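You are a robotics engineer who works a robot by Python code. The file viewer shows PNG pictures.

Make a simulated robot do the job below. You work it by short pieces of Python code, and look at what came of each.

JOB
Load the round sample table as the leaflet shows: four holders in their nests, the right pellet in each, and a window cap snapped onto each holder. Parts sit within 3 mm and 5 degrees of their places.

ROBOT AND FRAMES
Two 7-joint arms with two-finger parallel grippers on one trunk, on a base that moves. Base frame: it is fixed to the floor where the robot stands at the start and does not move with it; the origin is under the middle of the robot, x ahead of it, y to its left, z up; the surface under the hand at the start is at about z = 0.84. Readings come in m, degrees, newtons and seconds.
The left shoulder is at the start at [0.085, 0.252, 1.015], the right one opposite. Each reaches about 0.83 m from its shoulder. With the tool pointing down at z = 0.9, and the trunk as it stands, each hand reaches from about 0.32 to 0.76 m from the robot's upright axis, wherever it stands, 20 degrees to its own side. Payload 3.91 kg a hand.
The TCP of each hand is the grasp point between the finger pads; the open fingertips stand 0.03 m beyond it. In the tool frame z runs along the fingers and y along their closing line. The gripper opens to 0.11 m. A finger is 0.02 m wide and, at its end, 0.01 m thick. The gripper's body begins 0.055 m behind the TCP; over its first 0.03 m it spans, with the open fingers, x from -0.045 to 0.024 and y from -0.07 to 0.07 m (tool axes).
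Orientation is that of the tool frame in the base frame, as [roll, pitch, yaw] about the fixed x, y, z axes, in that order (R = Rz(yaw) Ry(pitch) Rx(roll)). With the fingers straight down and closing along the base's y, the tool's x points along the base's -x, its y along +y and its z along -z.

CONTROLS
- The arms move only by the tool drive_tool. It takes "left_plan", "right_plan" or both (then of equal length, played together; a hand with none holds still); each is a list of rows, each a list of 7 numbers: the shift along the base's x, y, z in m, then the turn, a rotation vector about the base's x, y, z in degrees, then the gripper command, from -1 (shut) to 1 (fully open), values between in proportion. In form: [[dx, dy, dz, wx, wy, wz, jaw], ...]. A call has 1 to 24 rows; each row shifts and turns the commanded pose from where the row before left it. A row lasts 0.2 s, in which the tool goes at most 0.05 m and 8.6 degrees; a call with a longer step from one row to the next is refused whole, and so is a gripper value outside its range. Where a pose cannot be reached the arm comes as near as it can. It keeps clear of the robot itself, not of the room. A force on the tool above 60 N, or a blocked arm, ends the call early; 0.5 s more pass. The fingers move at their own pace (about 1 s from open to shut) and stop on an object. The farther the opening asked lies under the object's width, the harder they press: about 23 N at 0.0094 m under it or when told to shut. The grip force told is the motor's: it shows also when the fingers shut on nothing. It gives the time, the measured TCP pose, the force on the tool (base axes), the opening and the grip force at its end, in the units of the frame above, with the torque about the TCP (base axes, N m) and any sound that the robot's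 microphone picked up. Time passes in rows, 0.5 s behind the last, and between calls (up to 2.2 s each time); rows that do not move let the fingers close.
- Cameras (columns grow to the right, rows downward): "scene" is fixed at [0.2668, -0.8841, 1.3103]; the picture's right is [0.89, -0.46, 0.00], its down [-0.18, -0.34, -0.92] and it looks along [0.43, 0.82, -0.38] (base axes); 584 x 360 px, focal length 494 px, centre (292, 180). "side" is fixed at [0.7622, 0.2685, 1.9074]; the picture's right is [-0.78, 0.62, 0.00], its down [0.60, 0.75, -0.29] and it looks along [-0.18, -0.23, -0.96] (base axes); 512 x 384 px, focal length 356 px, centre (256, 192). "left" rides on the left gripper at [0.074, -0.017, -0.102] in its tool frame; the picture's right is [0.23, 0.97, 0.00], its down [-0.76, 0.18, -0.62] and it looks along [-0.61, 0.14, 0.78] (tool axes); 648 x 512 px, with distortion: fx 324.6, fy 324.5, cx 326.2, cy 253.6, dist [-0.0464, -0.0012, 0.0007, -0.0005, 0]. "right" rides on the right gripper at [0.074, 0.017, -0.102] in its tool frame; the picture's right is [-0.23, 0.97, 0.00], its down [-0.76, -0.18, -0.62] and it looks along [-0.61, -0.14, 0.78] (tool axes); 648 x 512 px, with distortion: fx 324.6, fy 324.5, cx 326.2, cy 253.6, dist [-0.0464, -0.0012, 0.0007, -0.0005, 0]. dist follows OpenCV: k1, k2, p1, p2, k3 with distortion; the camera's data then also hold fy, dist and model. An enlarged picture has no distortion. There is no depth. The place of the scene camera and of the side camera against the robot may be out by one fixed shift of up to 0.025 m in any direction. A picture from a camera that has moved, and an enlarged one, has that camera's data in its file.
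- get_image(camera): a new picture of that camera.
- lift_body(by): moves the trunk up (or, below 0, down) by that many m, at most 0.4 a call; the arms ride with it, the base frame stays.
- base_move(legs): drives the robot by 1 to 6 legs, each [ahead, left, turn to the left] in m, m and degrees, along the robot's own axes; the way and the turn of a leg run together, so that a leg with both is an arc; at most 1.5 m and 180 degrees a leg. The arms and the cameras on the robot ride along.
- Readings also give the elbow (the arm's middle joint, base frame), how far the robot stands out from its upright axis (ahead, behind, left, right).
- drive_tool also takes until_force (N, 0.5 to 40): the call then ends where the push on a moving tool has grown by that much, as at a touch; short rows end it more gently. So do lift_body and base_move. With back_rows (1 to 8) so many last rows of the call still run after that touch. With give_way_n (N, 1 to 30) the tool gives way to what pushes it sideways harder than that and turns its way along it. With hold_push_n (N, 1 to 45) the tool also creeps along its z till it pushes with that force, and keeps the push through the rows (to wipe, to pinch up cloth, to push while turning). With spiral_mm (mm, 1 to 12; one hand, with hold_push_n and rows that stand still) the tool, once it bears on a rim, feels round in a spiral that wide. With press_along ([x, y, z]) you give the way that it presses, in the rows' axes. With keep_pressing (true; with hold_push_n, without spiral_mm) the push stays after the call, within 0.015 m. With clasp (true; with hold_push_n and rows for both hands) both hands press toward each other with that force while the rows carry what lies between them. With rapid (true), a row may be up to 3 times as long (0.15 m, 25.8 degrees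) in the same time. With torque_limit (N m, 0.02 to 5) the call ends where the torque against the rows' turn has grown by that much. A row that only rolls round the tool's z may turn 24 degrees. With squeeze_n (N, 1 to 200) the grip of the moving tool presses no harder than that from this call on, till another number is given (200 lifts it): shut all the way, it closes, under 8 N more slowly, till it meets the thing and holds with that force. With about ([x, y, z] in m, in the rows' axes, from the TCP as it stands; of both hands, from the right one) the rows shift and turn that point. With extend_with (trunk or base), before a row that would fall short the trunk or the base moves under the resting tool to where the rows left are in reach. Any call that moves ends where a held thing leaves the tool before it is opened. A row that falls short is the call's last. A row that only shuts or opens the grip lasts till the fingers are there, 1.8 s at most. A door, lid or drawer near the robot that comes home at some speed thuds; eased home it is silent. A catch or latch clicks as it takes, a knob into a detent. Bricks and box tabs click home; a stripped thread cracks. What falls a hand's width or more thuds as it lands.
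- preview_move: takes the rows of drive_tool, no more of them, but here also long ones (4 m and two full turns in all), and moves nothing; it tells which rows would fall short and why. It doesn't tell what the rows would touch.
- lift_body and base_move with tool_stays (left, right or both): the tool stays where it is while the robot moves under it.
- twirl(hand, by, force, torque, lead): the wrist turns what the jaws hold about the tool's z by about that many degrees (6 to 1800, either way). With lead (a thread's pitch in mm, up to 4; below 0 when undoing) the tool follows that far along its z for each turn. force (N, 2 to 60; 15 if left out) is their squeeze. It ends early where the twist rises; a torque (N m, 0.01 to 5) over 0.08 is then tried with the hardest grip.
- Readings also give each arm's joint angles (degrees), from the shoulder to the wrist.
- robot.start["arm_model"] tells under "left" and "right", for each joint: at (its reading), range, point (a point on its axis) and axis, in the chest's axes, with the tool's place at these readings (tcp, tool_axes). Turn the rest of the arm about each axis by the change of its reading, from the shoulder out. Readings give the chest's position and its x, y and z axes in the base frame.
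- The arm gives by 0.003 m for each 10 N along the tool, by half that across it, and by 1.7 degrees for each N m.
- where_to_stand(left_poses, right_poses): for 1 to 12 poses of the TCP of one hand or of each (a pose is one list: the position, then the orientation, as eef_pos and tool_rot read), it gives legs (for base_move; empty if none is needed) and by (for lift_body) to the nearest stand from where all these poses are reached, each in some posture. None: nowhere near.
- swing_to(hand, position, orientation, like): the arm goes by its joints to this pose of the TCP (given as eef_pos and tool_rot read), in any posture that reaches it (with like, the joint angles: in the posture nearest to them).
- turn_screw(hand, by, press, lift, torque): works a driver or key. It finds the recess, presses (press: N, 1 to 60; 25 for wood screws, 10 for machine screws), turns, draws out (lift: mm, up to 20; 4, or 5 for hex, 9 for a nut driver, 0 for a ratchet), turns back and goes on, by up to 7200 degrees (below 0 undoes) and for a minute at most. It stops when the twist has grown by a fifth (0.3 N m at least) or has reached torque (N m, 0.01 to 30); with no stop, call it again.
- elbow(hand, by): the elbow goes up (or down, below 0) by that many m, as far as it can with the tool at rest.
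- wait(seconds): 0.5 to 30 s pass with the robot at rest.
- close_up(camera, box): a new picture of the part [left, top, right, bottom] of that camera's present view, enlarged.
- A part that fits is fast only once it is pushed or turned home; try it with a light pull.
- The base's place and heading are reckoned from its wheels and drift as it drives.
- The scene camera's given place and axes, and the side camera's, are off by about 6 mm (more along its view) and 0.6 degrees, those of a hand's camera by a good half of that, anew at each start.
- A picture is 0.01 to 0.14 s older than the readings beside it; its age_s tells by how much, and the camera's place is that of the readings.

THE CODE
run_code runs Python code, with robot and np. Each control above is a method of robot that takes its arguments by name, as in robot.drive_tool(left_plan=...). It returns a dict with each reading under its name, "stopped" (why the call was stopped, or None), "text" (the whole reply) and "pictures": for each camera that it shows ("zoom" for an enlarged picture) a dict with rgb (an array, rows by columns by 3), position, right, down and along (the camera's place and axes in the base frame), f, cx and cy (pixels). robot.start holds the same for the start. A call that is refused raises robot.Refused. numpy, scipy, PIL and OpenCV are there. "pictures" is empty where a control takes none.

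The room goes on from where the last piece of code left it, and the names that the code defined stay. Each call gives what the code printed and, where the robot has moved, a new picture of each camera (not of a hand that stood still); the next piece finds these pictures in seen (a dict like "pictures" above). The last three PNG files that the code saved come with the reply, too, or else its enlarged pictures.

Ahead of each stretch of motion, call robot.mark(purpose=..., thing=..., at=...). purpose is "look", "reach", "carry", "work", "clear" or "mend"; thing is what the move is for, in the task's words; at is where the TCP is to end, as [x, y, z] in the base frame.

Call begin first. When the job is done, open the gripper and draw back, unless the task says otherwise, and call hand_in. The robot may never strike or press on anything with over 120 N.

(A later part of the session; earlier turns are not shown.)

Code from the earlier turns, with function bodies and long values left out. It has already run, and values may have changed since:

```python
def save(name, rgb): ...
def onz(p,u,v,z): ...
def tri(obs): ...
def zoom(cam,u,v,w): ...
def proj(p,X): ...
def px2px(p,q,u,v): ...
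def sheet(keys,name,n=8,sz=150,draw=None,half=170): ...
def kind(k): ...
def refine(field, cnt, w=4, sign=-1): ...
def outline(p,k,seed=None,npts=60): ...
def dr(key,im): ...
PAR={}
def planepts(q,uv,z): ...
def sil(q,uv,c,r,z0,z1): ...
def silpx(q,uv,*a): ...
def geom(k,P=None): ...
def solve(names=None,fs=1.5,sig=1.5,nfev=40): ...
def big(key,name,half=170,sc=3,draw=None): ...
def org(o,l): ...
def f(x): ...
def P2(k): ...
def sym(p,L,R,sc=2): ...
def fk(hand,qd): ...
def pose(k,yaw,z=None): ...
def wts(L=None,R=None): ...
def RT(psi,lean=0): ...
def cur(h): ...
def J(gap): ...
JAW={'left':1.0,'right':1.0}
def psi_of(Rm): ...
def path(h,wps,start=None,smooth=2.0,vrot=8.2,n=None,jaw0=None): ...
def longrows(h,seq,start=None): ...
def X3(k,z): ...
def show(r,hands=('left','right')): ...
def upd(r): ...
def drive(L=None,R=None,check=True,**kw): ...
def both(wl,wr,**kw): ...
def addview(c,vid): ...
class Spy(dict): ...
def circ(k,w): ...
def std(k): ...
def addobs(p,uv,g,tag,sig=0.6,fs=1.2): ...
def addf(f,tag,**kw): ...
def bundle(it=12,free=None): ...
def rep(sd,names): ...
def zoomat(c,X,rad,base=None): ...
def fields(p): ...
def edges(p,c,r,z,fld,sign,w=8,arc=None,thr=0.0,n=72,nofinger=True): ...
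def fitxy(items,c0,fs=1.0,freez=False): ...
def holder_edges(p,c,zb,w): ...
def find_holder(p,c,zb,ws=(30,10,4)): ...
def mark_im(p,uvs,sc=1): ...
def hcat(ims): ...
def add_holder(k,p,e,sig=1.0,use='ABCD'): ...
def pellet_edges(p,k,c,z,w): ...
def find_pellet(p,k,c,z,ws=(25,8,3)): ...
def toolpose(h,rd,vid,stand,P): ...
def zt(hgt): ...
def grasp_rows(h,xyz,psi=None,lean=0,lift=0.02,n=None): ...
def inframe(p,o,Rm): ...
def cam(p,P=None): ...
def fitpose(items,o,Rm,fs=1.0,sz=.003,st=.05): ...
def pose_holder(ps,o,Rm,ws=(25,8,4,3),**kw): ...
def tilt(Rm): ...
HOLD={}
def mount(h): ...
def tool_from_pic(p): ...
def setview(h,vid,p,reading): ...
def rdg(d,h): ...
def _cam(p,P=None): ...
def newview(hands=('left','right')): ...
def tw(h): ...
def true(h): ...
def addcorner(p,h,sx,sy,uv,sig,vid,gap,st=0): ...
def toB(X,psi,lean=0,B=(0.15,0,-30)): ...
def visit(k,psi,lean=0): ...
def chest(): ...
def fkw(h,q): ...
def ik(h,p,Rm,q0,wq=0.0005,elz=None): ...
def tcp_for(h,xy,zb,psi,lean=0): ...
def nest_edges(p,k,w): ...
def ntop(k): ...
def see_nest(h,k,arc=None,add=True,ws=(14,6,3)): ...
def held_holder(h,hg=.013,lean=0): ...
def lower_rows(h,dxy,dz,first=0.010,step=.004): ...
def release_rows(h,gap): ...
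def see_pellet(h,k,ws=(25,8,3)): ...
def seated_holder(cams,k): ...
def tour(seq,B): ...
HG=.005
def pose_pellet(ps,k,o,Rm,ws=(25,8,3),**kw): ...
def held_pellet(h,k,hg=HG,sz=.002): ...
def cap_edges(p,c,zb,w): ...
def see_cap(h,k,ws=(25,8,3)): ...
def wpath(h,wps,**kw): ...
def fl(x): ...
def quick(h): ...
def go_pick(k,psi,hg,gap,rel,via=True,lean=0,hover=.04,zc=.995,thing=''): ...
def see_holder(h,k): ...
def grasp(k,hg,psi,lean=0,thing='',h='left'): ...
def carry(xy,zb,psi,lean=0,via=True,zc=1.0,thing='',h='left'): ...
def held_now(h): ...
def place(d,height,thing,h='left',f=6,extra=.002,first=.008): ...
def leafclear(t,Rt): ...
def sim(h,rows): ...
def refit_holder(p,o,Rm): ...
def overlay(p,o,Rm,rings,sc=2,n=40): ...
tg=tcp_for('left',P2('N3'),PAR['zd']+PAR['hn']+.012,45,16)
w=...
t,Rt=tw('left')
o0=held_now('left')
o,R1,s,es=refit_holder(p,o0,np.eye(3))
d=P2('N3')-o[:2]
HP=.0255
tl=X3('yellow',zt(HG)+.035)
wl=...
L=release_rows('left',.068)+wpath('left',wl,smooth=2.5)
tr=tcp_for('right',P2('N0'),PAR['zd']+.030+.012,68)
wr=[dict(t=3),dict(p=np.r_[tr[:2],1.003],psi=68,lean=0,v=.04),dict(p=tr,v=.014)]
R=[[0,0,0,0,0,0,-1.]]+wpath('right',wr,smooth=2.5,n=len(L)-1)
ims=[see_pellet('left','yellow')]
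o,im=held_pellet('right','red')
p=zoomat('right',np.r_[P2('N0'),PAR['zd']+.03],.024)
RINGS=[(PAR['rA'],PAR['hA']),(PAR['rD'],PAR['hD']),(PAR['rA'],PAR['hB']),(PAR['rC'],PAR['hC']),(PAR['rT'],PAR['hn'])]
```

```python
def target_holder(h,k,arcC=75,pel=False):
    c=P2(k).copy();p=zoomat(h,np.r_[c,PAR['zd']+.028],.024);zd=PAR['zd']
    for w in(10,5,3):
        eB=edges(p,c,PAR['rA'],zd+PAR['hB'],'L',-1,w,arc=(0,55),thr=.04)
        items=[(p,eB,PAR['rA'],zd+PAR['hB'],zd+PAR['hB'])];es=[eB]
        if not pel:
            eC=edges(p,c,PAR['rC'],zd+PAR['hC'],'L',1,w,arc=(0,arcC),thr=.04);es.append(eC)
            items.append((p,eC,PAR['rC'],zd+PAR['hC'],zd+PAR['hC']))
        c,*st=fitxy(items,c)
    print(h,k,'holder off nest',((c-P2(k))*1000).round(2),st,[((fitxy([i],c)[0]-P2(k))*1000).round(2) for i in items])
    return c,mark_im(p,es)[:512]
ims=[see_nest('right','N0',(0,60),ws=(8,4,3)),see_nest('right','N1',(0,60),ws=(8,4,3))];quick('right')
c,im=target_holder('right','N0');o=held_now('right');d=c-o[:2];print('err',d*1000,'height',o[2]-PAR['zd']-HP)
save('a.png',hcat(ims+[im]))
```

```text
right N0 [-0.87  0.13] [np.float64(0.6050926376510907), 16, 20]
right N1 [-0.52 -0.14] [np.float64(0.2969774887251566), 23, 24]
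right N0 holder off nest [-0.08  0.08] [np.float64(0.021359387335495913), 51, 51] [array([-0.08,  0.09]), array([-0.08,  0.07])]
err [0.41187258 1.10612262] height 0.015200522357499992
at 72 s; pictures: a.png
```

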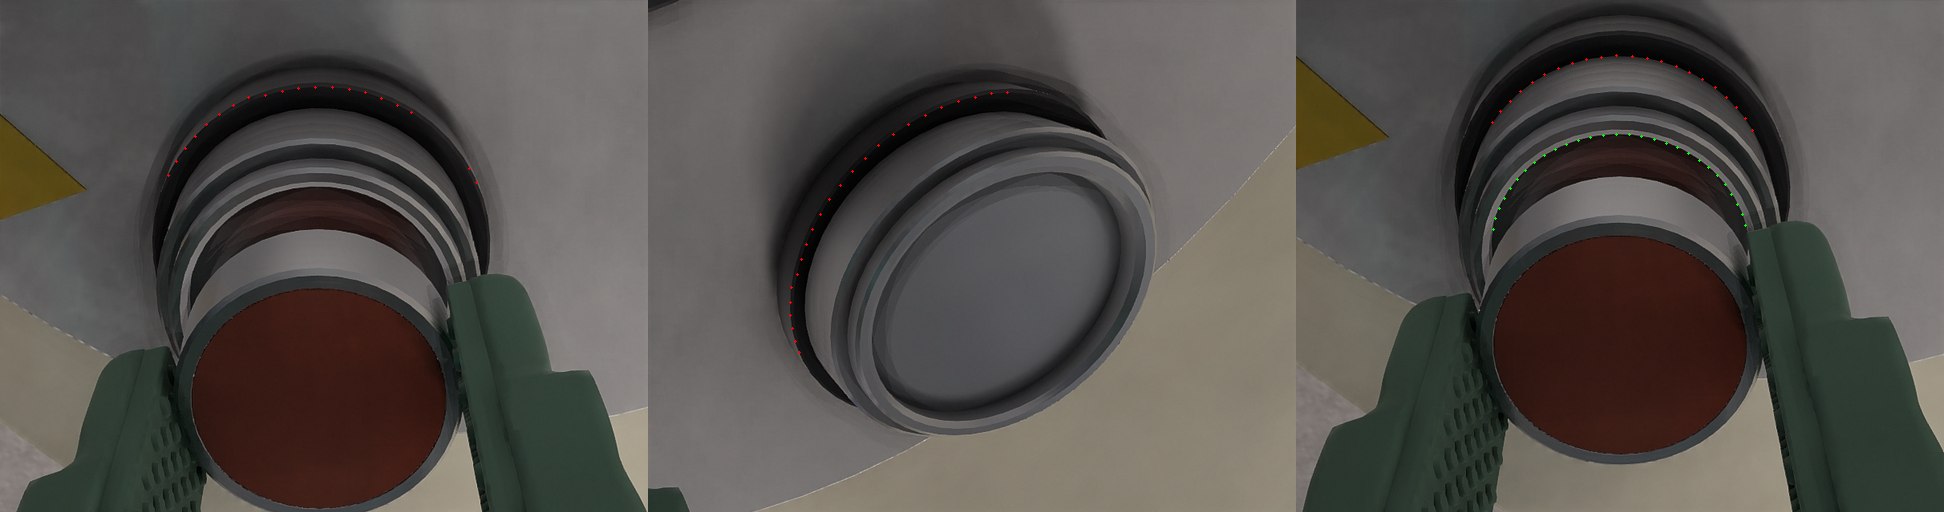

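```python
r=place(d,o[2]-PAR['zd']-HP,'red pellet',h='right',f=4,extra=.0015,first=.007)
ims=[see_nest('right','N0',(0,60),ws=(8,4,3)),see_nest('right','N1',(0,60),ws=(8,4,3))];quick('right')
c,im=target_holder('right','N0',pel=True);o,im2=held_pellet('right','red');print('off',(o-np.r_[c,PAR['zd']+HP])*1000)
save('a.png',hcat([im,im2]))
```

```text
t 73.5 stopped: stopped in row 5 (right hand): the force on the tool changed by as much as was asked; the commanded pose now lies on the row's line, as far along as the tool got
right p [0.4687, -0.1986, 0.9592] rot [-179.9, -0.1, 68.1] F [-0.2, -0.5, 0.2] M [-0.03, 0.02, 0.01] gap 0.0383 grip 23.2 q [119.8, 17.2, -84.6, 118.1, -86.3, 94.5, 6.3] elb [0.3582, -0.4833, 1.1203]
  right joints allow a turn about the tool's z of [190.0, -170.0]
  trunk travel left (down, up) [-0.378, 0.136]
  robot x, y, heading [0.1501, -0.0188, -26.7]
  stands out [0.669, 0.299, 0.554, 0.382]
  chest position [0.1956, -0.0432, 1.1226]
  chest axes [[0.7827, -0.3955, -0.4806], [0.451, 0.8925, 0.0], [0.429, -0.2168, 0.8769]]
  stopped in row 5 (right hand) the force on the tool changed by as much as was asked; the commanded pose now lies on the row's line, as far along as the tool got
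right N0 [-0.94  0.27] [np.float64(0.4221678466099442), 18, 21]
right N1 [-0.47 -0.02] [np.float64(0.25637379025908824), 23, 24]
right N0 holder off nest [1.  0.7] [np.float64(0.021371065416741532), 22, 22] [array([1. , 0.7])]
right red in hand [ 0.45 -0.05 33.47] tilt [0.11 0.18] 0.13 world [ 0.4678 -0.1974  0.9246]
off [ 0.1648532  -0.20920488  0.44843158]
at 73 s; pictures: scene, right, side, a.png
```

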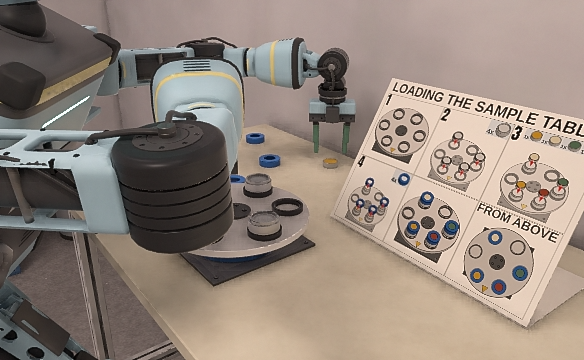

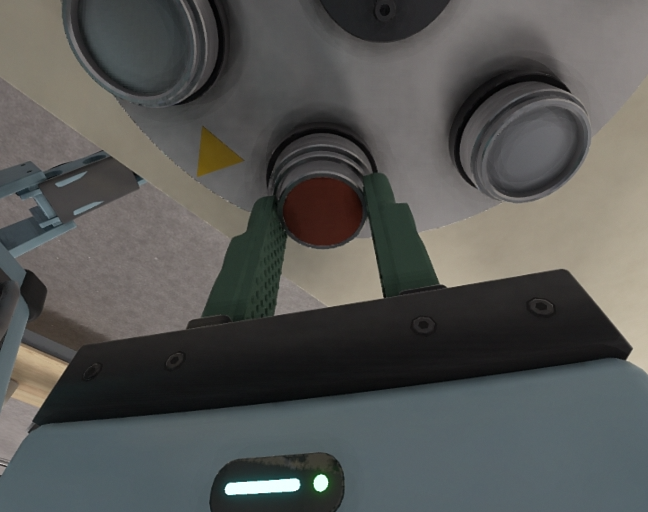

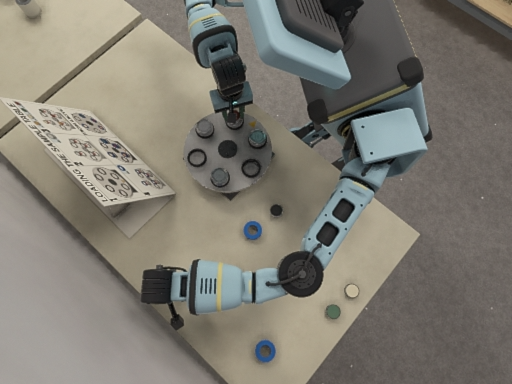

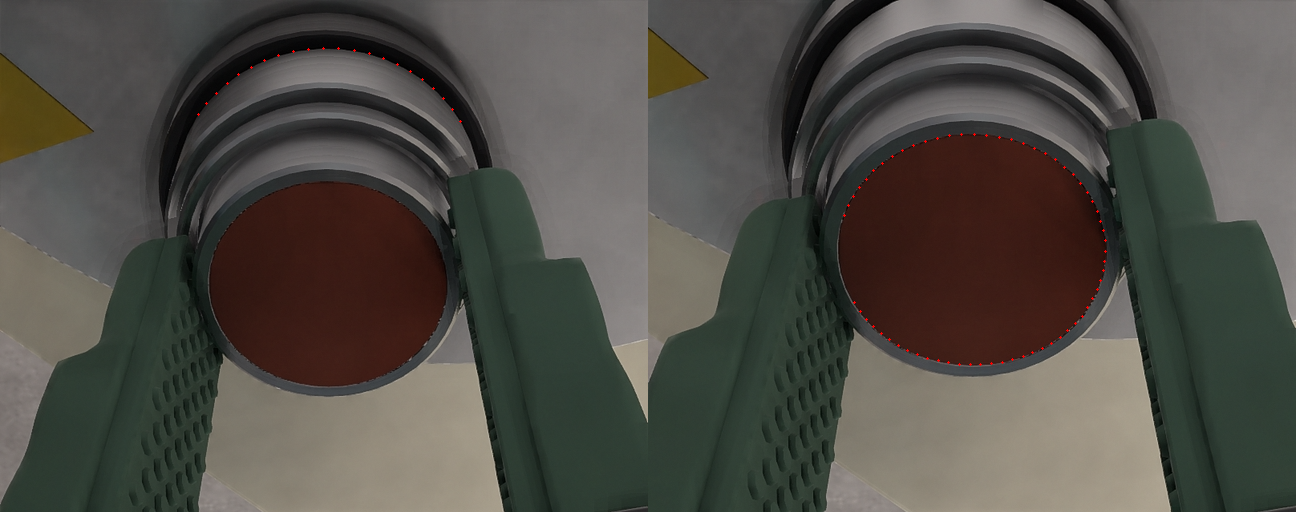

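```python
JAW['right']=J(.056);park=np.array([.2,-.52,1.03])
R=release_rows('right',.056)+wpath('right',[dict(dp=[0,0,.035],v=.02),dict(p=[.39,-.36,1.02],psi=55),dict(p=park,psi=30,jaw=J(.08))],smooth=2.5)
robot.mark(purpose='clear',thing='red pellet',at=fl(park))
r=drive(R=R);newview()
see_pellet('left','yellow');quick('left')
r=grasp('yellow',.0056,60,thing='yellow pellet')
o,im=held_pellet('left','yellow',.0056)
ps=zoomat('scene',np.r_[P2('N0'),PAR['zd']+.025],.03)
save('a.png',hcat([im,mark_im(ps,[],2)]))
```

```text
t 77.1 stopped: None
right p [0.202, -0.5193, 1.0315] rot [179.7, -0.1, 30.3] F [-0.4, -0.2, 0.1] M [0.03, -0.02, 0.04] gap 0.0794 grip 0.0 q [123.8, 101.7, -69.2, 137.9, -71.3, 107.4, -18.1] elb [-0.0894, -0.5496, 1.1193]
  right joints allow a turn about the tool's z of [190.0, -150.0]
  trunk travel left (down, up) [-0.378, 0.136]
  robot x, y, heading [0.1501, -0.0188, -26.7]
  stands out [0.669, 0.299, 0.554, 0.654]
  chest position [0.1949, -0.0428, 1.1225]
  chest axes [[0.7817, -0.395, -0.4827], [0.451, 0.8925, 0.0], [0.4308, -0.2177, 0.8758]]
left yellow [-0.48  1.69] [np.float64(0.00893150861371595), 72, 72]
t 79.5 stopped: None
left p [0.8994, 0.108, 0.8946] rot [-179.7, 0.0, 59.9] F [0.2, 1.4, -0.6] M [0.02, -0.06, -0.02] gap 0.0388 grip 22.9 q [111.9, 49.5, -82.5, 61.8, -95.0, 90.0, 98.9] elb [0.6426, 0.2747, 1.0867]
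  left joints allow a turn about the tool's z of [270.0, -70.0]
  trunk travel left (down, up) [-0.378, 0.136]
  robot x, y, heading [0.1501, -0.0188, -26.7]
  stands out [0.67, 0.299, 0.553, 0.654]
  chest position [0.195, -0.0429, 1.1225]
  chest axes [[0.7816, -0.395, -0.4828], [0.4511, 0.8925, 0.0], [0.4309, -0.2178, 0.8757]]
left yellow in hand [ 0.09 -0.09 34.67] tilt [ 0.14 -0.01] 0.1 world [0.8987 0.1077 0.8584]
at 80 s; pictures: scene, right, left, side, a.png
```

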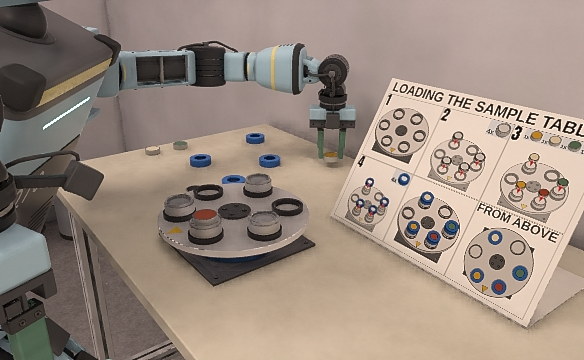

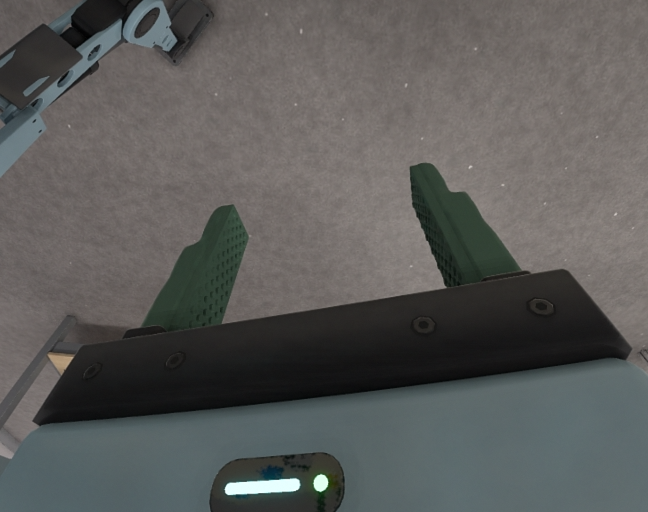

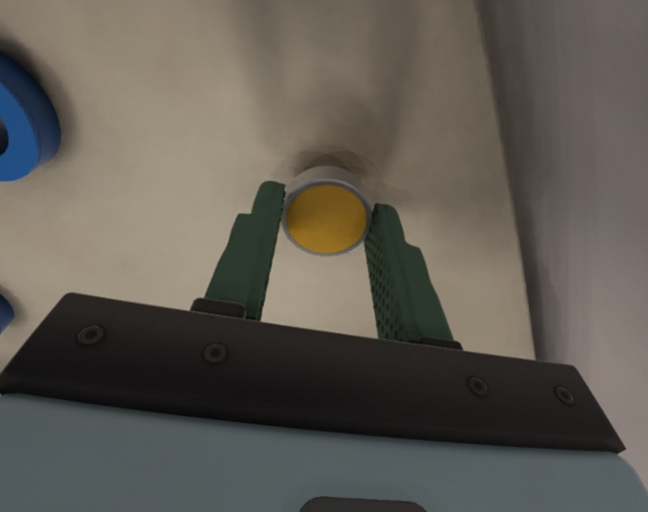

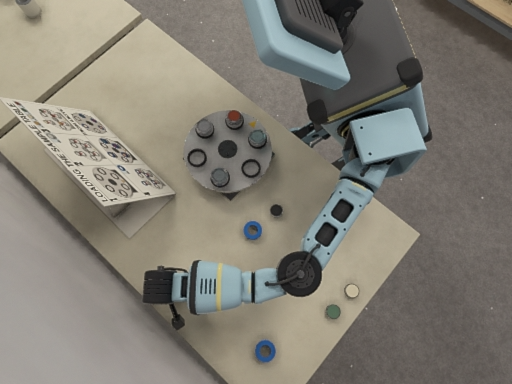

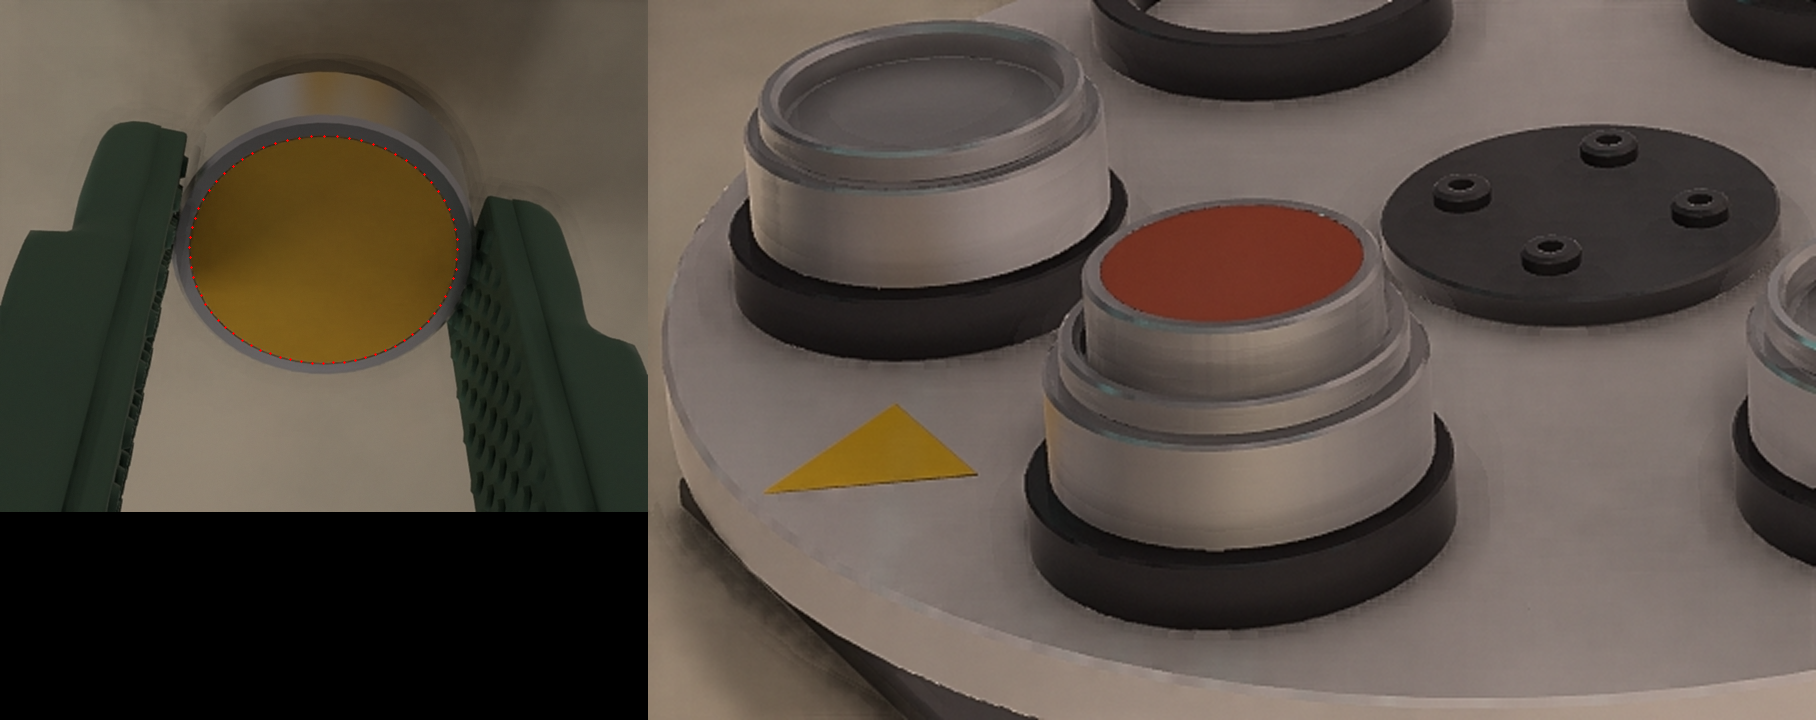

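```python
r=carry(P2('N5'),PAR['zd']+.030+.012,10,via=[.66,.03],zc=1.0,thing='yellow pellet')
ims=[see_nest('left','N5',(0,60),ws=(8,4,3)),see_nest('left','N4',ws=(8,4,3))];quick('left')
c,im=target_holder('left','N5');o,im2=held_pellet('left','yellow');d=c-o[:2];print('err',d*1000,'height',o[2]-PAR['zd']-HP)
save('a.png',hcat([ims[0],im,im2]))
```

```text
19
t 83.6 stopped: None
left p [0.4508, -0.104, 0.9736] rot [180.0, 0.0, 10.0] F [-1.0, 0.1, -1.0] M [-0.03, 0.04, 0.02] gap 0.0388 grip 22.7 q [120.9, 23.4, -80.7, 133.1, -81.8, 96.1, 147.2] elb [0.6542, 0.1218, 1.1253]
  left joints allow a turn about the tool's z of [320.0, -20.0]
  trunk travel left (down, up) [-0.378, 0.136]
  robot x, y, heading [0.1501, -0.0188, -26.7]
  stands out [0.452, 0.299, 0.424, 0.654]
  chest position [0.1951, -0.0428, 1.1223]
  chest axes [[0.7814, -0.395, -0.4831], [0.4511, 0.8925, -0.0001], [0.4312, -0.2178, 0.8756]]
aim [ 0.45089301 -0.10340441  0.97528112]
left N5 [-0.52  0.03] [np.float64(0.5154478932505633), 19, 23]
left N4 [-0.27  0.11] [np.float64(0.28301996555031966), 24, 25]
left N5 holder off nest [0.87 0.05] [np.float64(0.2567570132614874), 50, 52] [array([0.88, 0.05]), array([0.87, 0.04])]
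left yellow in hand [ 2.000e-02 -7.000e-02  3.475e+01] tilt [0.1  0.19] 0.15 world [ 0.4503 -0.1042  0.9383]
err [1.55225517 0.95898104] height 0.01423393122240654
at 84 s; pictures: scene, left, side, a.png
```

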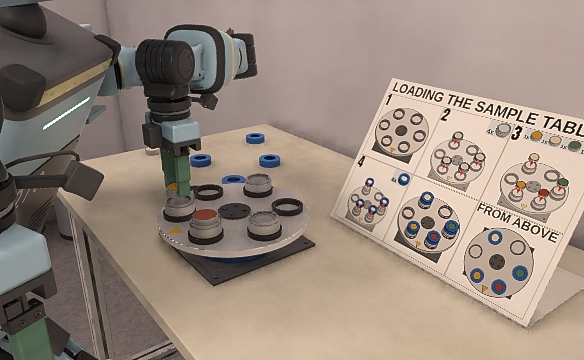

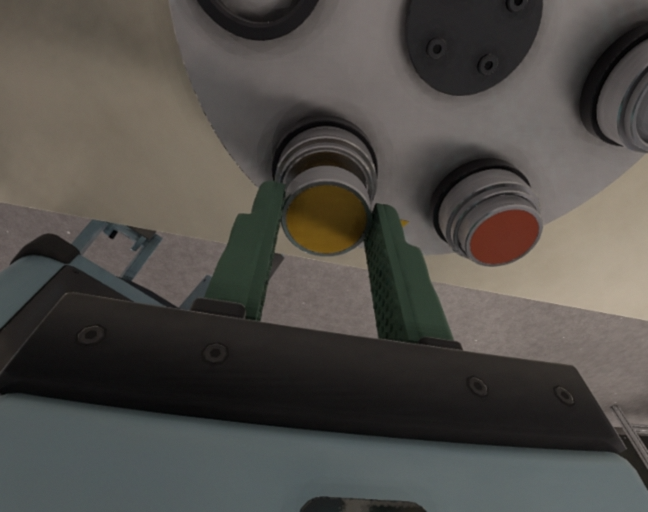

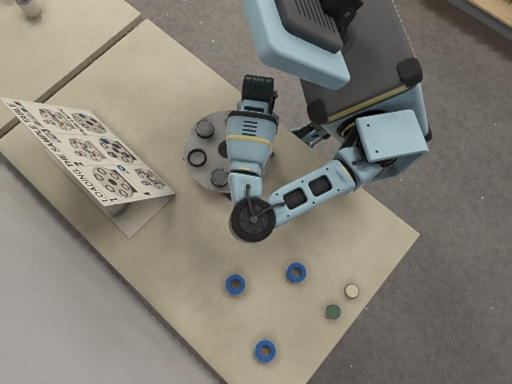

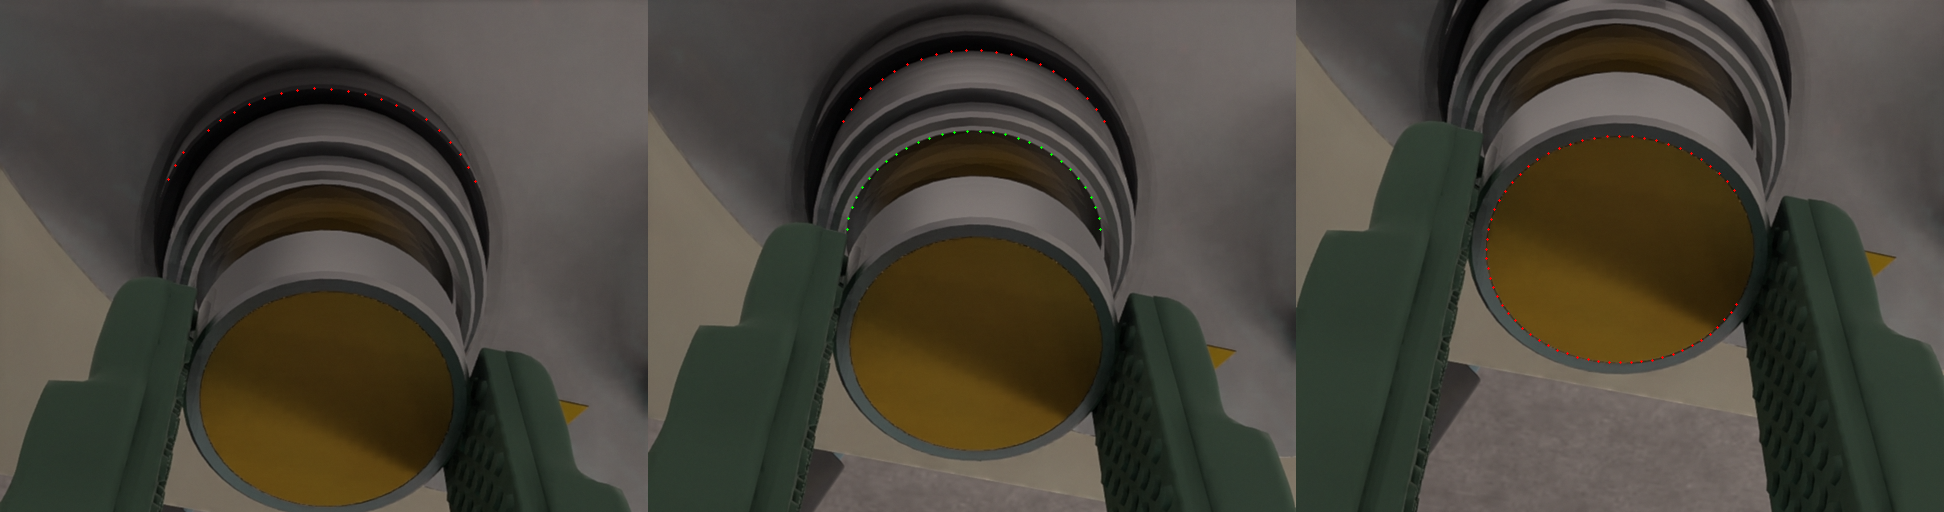

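```python
r=place(d*0.85,o[2]-PAR['zd']-HP,'yellow pellet',f=4,extra=.0015,first=.007)
ims=[see_nest('left','N5',(0,60),ws=(8,4,3)),see_nest('left','N4',ws=(8,4,3))];quick('left')
c,im=target_holder('left','N5',pel=True);o,im2=held_pellet('left','yellow');print('off',(o-np.r_[c,PAR['zd']+HP])*1000)
ps=zoomat('scene',np.r_[P2('N5'),PAR['zd']+.025],.03)
save('a.png',hcat([im,mark_im(ps,[],2)]))
```

```text
t 85.5 stopped: stopped in row 5 (left hand): the force on the tool changed by as much as was asked; the commanded pose now lies on the row's line, as far along as the tool got
left p [0.453, -0.1044, 0.9597] rot [180.0, 0.0, 10.0] F [0.1, 0.1, 0.6] M [0.04, 0.01, 0.01] gap 0.0388 grip 22.7 q [119.2, 23.8, -82.3, 133.5, -84.5, 95.4, 146.9] elb [0.6549, 0.1279, 1.1196]
  left joints allow a turn about the tool's z of [320.0, -20.0]
  trunk travel left (down, up) [-0.376, 0.138]
  robot x, y, heading [0.1501, -0.0188, -26.7]
  stands out [0.449, 0.299, 0.425, 0.654]
  chest position [0.195, -0.0429, 1.1223]
  chest axes [[0.7815, -0.395, -0.483], [0.4511, 0.8925, 0.0], [0.4311, -0.2178, 0.8756]]
  stopped in row 5 (left hand) the force on the tool changed by as much as was asked; the commanded pose now lies on the row's line, as far along as the tool got
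left N5 [-0.54  0.2 ] [np.float64(0.22076534844209705), 19, 21]
left N4 [0.1 0.4] [np.float64(0.12501497541486406), 26, 26]
left N5 holder off nest [0.98 0.03] [np.float64(0.030424865429791205), 22, 22] [array([0.98, 0.03])]
left yellow in hand [ 2.000e-02 -1.000e-01  3.481e+01] tilt [0.07 0.  ] 0.2 world [ 0.452  -0.1037  0.9232]
off [ 0.08702818 -0.45855221 -0.88897557]
at 85 s; pictures: scene, left, side, a.png
```

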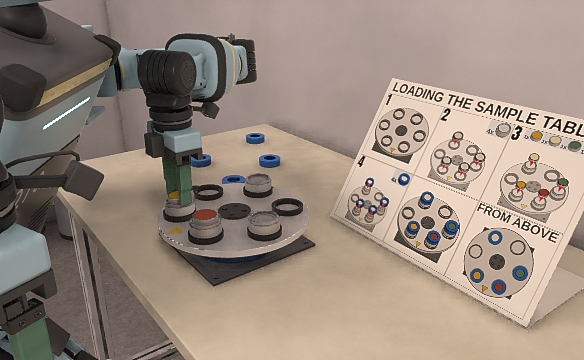

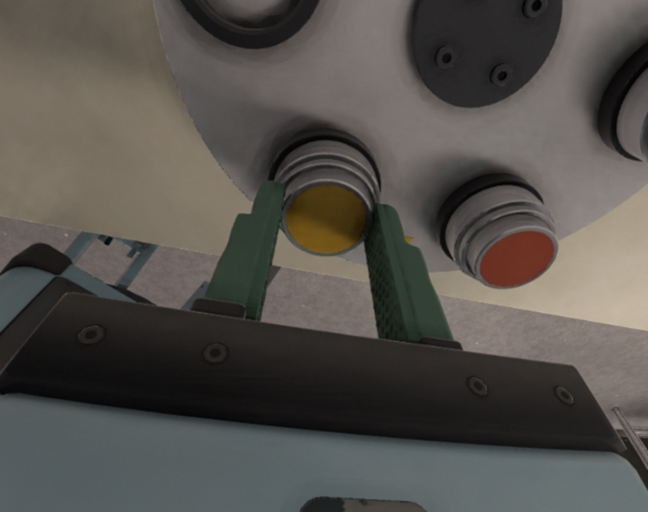

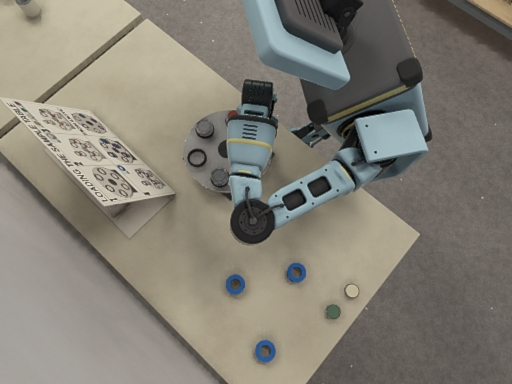

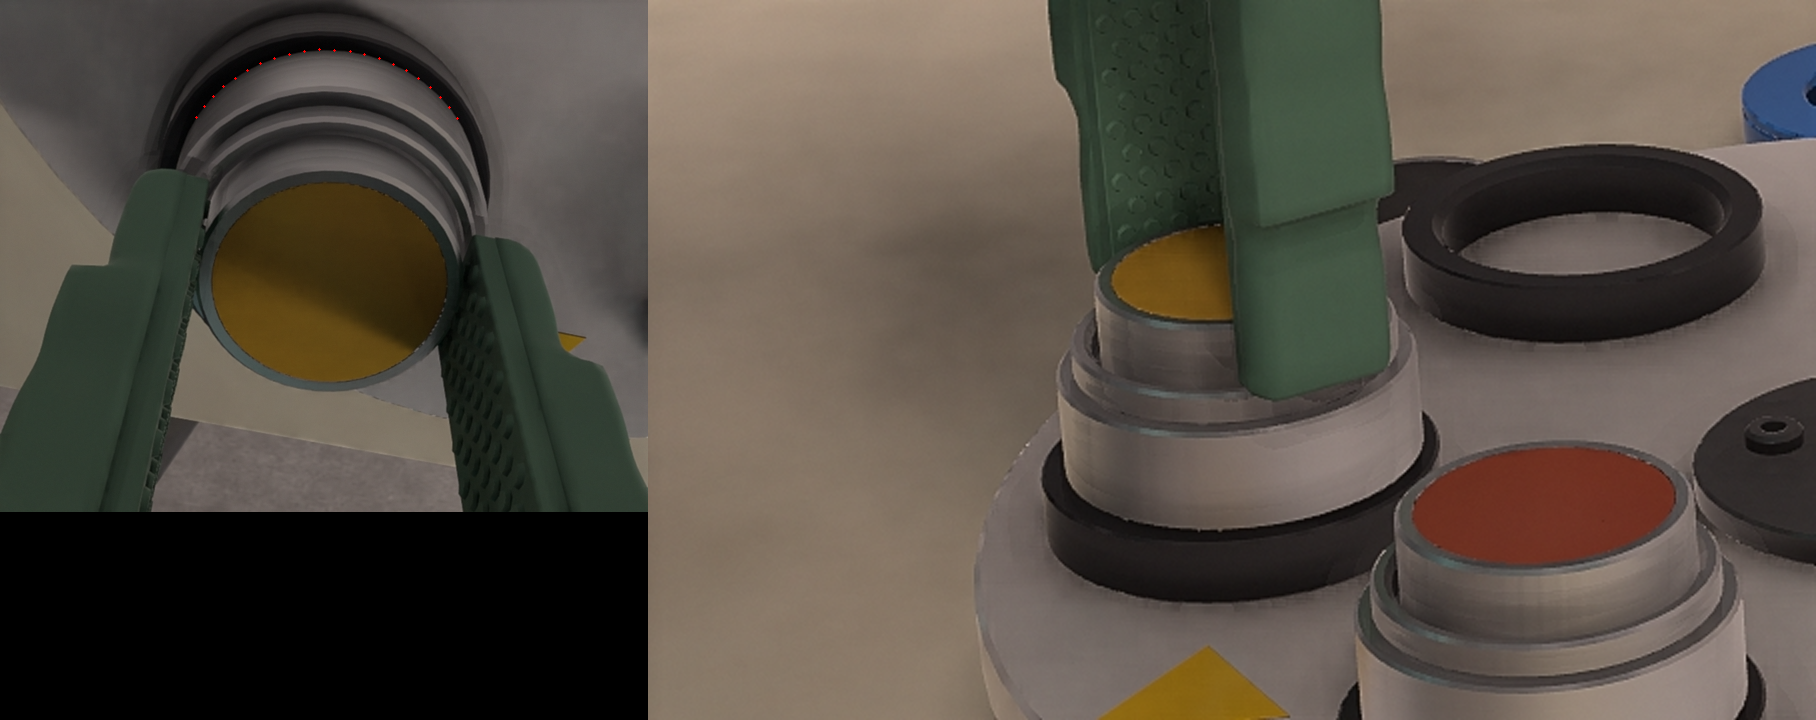

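```python
r,tg=go_pick('green',15,.0056,.06,.056,hover=.035,zc=1.0,thing='green pellet');newview()
ims=[see_pellet('left','green')];quick('left');print(tw('left')[0],tg)
ps=zoomat('scene',np.r_[(P2('N5')+P2('N0'))/2,PAR['zd']+.025],.035)
save('a.png',hcat(ims+[mark_im(ps,[],2)]))
```

```text
20
t 90.2 stopped: None
left p [0.5996, 0.4189, 0.9122] rot [179.7, 0.0, 15.3] F [0.1, 0.4, -0.8] M [0.01, -0.01, -0.02] gap 0.0598 grip 0.0 q [112.7, 125.4, -88.8, 120.8, -88.5, 84.6, 37.4] elb [0.3065, 0.5081, 1.1292]
  left joints allow a turn about the tool's z of [210.0, -130.0]
  trunk travel left (down, up) [-0.376, 0.138]
  robot x, y, heading [0.1501, -0.0188, -26.7]
  stands out [0.353, 0.299, 0.683, 0.654]
  chest position [0.1959, -0.0424, 1.1197]
  chest axes [[0.7809, -0.3946, -0.4842], [0.451, 0.8925, 0.0], [0.4322, -0.2184, 0.8749]]
left green [-0.15  1.33] [np.float64(0.5039387466944645), 72, 72]
[0.59978669 0.41763417 0.91227811] [0.59964129 0.41829822 0.91075513]
at 90 s; pictures: scene, left, side, a.png
```

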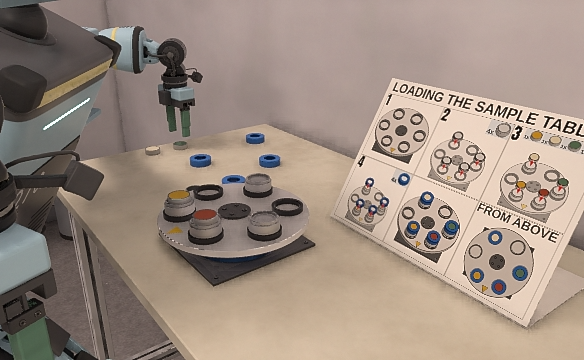

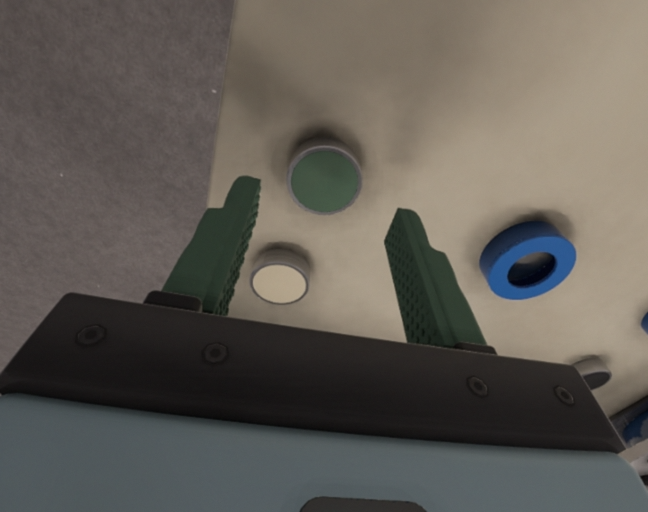

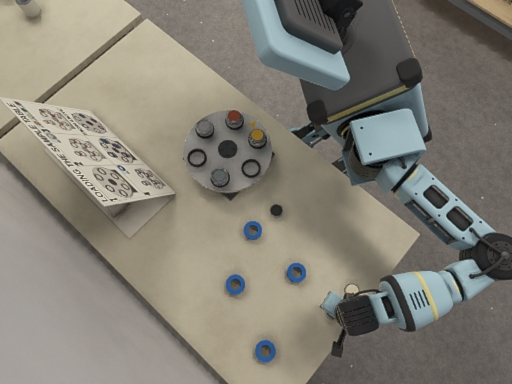

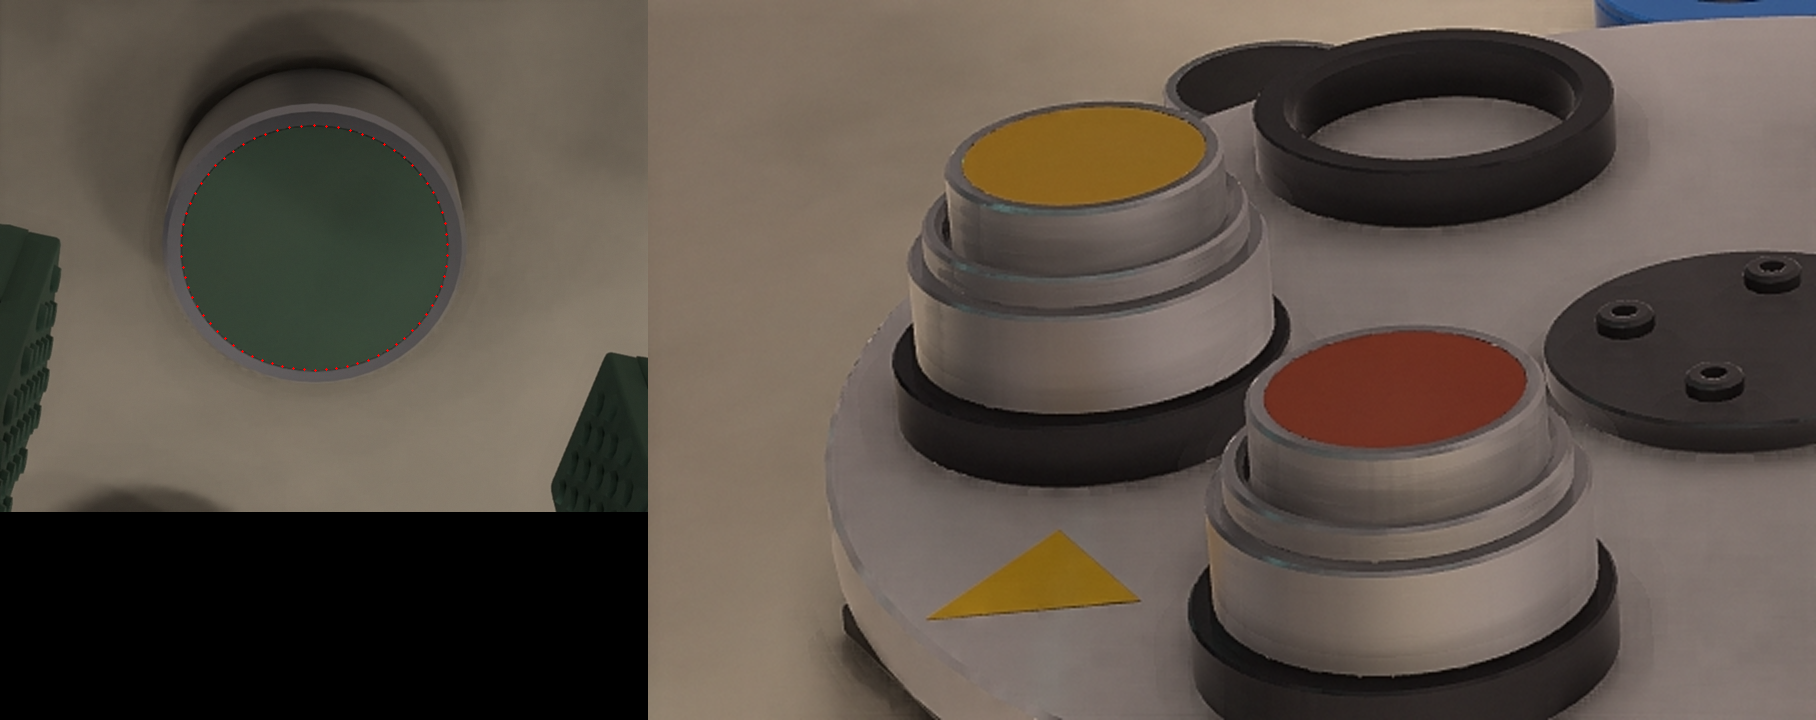

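```python
see_pellet('left','cream');see_cap('left','C2');quick('left');print(tw('left')[0])
r=grasp('green',.0056,15,thing='green pellet');assert r['left_finger_gap']>.035
o,im0=held_pellet('left','green',.0056)
r=carry(P2('N1'),PAR['zd']+.030+.012,15,via=[.63,.13],zc=1.003,thing='green pellet')
ims=[see_nest('left','N1',(0,60),ws=(8,4,3)),see_nest('left','N2',ws=(8,4,3))];quick('left')
c,im=target_holder('left','N1');o,im2=held_pellet('left','green');d=c-o[:2];print('err',d*1000,'height',o[2]-PAR['zd']-HP)
save('a.png',hcat([ims[0],im,im2]))
```

```text
left cream [0.08 0.17] [np.float64(0.9896358497765548), 72, 72]
left C2 [ 0.19 -0.11] [np.float64(0.24712868534565946), 62, 62]
[0.59968609 0.4175952  0.91211149]
t 92.8 stopped: None
left p [0.6, 0.4207, 0.8956] rot [-179.9, -0.2, 14.8] F [0.2, -0.5, -1.0] M [0.01, 0.01, -0.01] gap 0.0385 grip 23.1 q [113.3, 125.2, -92.5, 120.6, -91.0, 82.1, 37.1] elb [0.3068, 0.5074, 1.126]
  left joints allow a turn about the tool's z of [210.0, -130.0]
  trunk travel left (down, up) [-0.376, 0.138]
  robot x, y, heading [0.1501, -0.0188, -26.7]
  stands out [0.353, 0.299, 0.683, 0.654]
  chest position [0.1956, -0.042, 1.1209]
  chest axes [[0.7813, -0.3948, -0.4835], [0.4511, 0.8925, 0.0], [0.4315, -0.2181, 0.8754]]
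left green in hand [ 6.00e-02 -3.00e-02  3.56e+01] tilt [-0.    0.11] 0.2 world [0.5994 0.4208 0.8584]
22
t 97.5 stopped: None
left p [0.5593, -0.2322, 0.9769] rot [180.0, 0.0, 15.2] F [-0.9, 0.2, -0.2] M [0.0, 0.02, -0.01] gap 0.0385 grip 23.5 q [119.0, 12.2, -81.4, 96.1, -88.8, 98.5, 126.2] elb [0.6376, 0.0607, 1.121]
  left joints allow a turn about the tool's z of [290.0, -50.0]
  trunk travel left (down, up) [-0.376, 0.138]
  robot x, y, heading [0.1501, -0.0188, -26.7]
  stands out [0.526, 0.299, 0.352, 0.654]
  chest position [0.1949, -0.0417, 1.124]
  chest axes [[0.7827, -0.3956, -0.4806], [0.4511, 0.8925, 0.0], [0.4289, -0.2168, 0.877]]
aim [ 0.5563721  -0.23159647  0.97621433]
left N1 [1.22 0.38] [np.float64(0.5773259176858397), 18, 20]
left N2 [1.43 0.84] [np.float64(0.18932703870672452), 23, 23]
left N1 holder off nest [-0.37  0.61] [np.float64(0.24267852519694408), 49, 49] [array([-0.35,  0.64]), array([-0.4 ,  0.58])]
left green in hand [ 3.000e-01 -1.000e-02  3.539e+01] tilt [-0.06  0.26] 0.24 world [ 0.5567 -0.2332  0.9402]
err [-0.63033322  2.22388279] height 0.016042383191302325
at 98 s; pictures: scene, left, side, a.png
```

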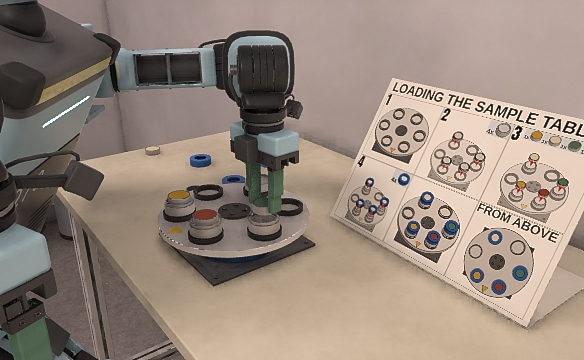

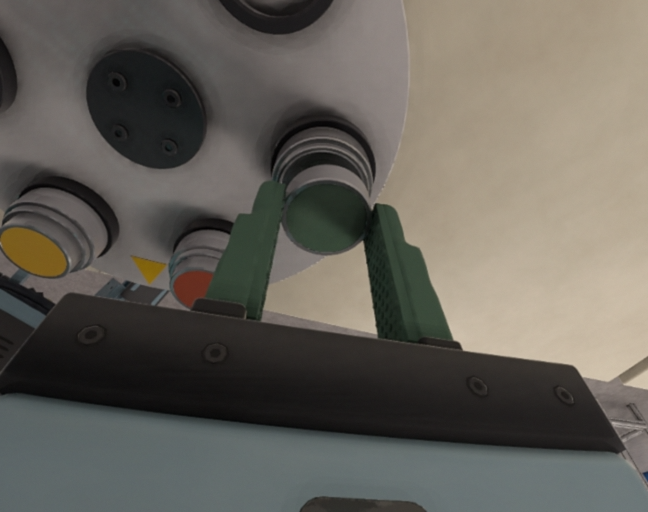

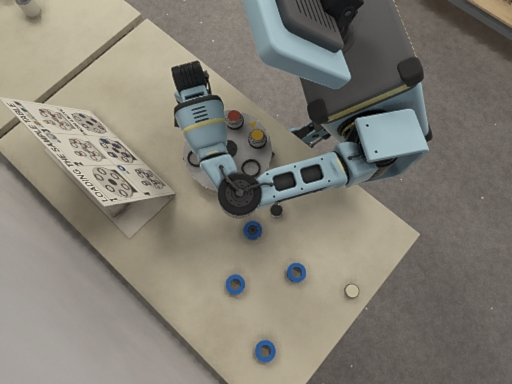

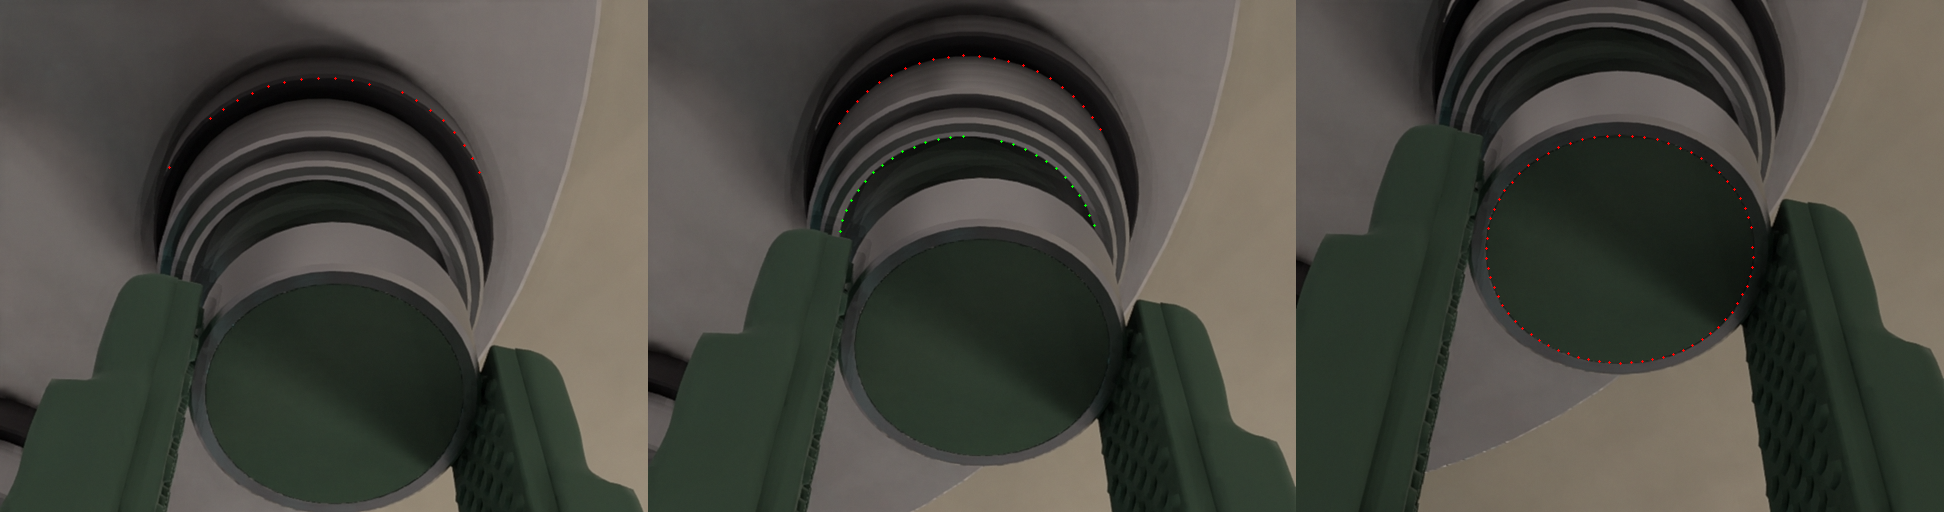

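```python
r=place(d*0.95,o[2]-PAR['zd']-HP,'green pellet',f=4,extra=.0015,first=.007)
ims=[see_nest('left','N1',(0,60),ws=(8,4,3)),see_nest('left','N2',ws=(8,4,3))];quick('left')
c,im=target_holder('left','N1',pel=True);o,im2=held_pellet('left','green');print('off',(o-np.r_[c,PAR['zd']+HP])*1000)
ps=zoomat('scene',np.r_[P2('N1'),PAR['zd']+.025],.03)
save('a.png',hcat([im,mark_im(ps,[],2)]))
```

```text
t 99.3 stopped: stopped in row 5 (left hand): the force on the tool changed by as much as was asked; the commanded pose now lies on the row's line, as far along as the tool got
left p [0.5578, -0.2303, 0.9599] rot [180.0, -0.1, 15.2] F [-0.6, 0.1, 0.0] M [0.03, 0.0, 0.0] gap 0.0385 grip 23.6 q [117.5, 12.7, -82.4, 97.1, -90.3, 97.3, 126.4] elb [0.6381, 0.0629, 1.1109]
  left joints allow a turn about the tool's z of [290.0, -40.0]
  trunk travel left (down, up) [-0.378, 0.136]
  robot x, y, heading [0.1501, -0.0188, -26.7]
  stands out [0.525, 0.299, 0.354, 0.654]
  chest position [0.1949, -0.0416, 1.124]
  chest axes [[0.7827, -0.3956, -0.4805], [0.451, 0.8925, 0.0], [0.4289, -0.2167, 0.877]]
  stopped in row 5 (left hand) the force on the tool changed by as much as was asked; the commanded pose now lies on the row's line, as far along as the tool got
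left N1 [ 0.17 -0.45] [np.float64(0.6714679545673594), 20, 23]
left N2 [0.48 0.17] [np.float64(0.02694980704868983), 24, 24]
left N1 holder off nest [-0.15  0.96] [np.float64(0.02695836102208736), 22, 22] [array([-0.15,  0.96])]
left green in hand [ 0.08 -0.04 35.75] tilt [-0.08  0.06] 0.3 world [ 0.5562 -0.2304  0.9232]
off [-0.0340504   0.19844529 -0.87069163]
at 99 s; pictures: scene, left, side, a.png
```

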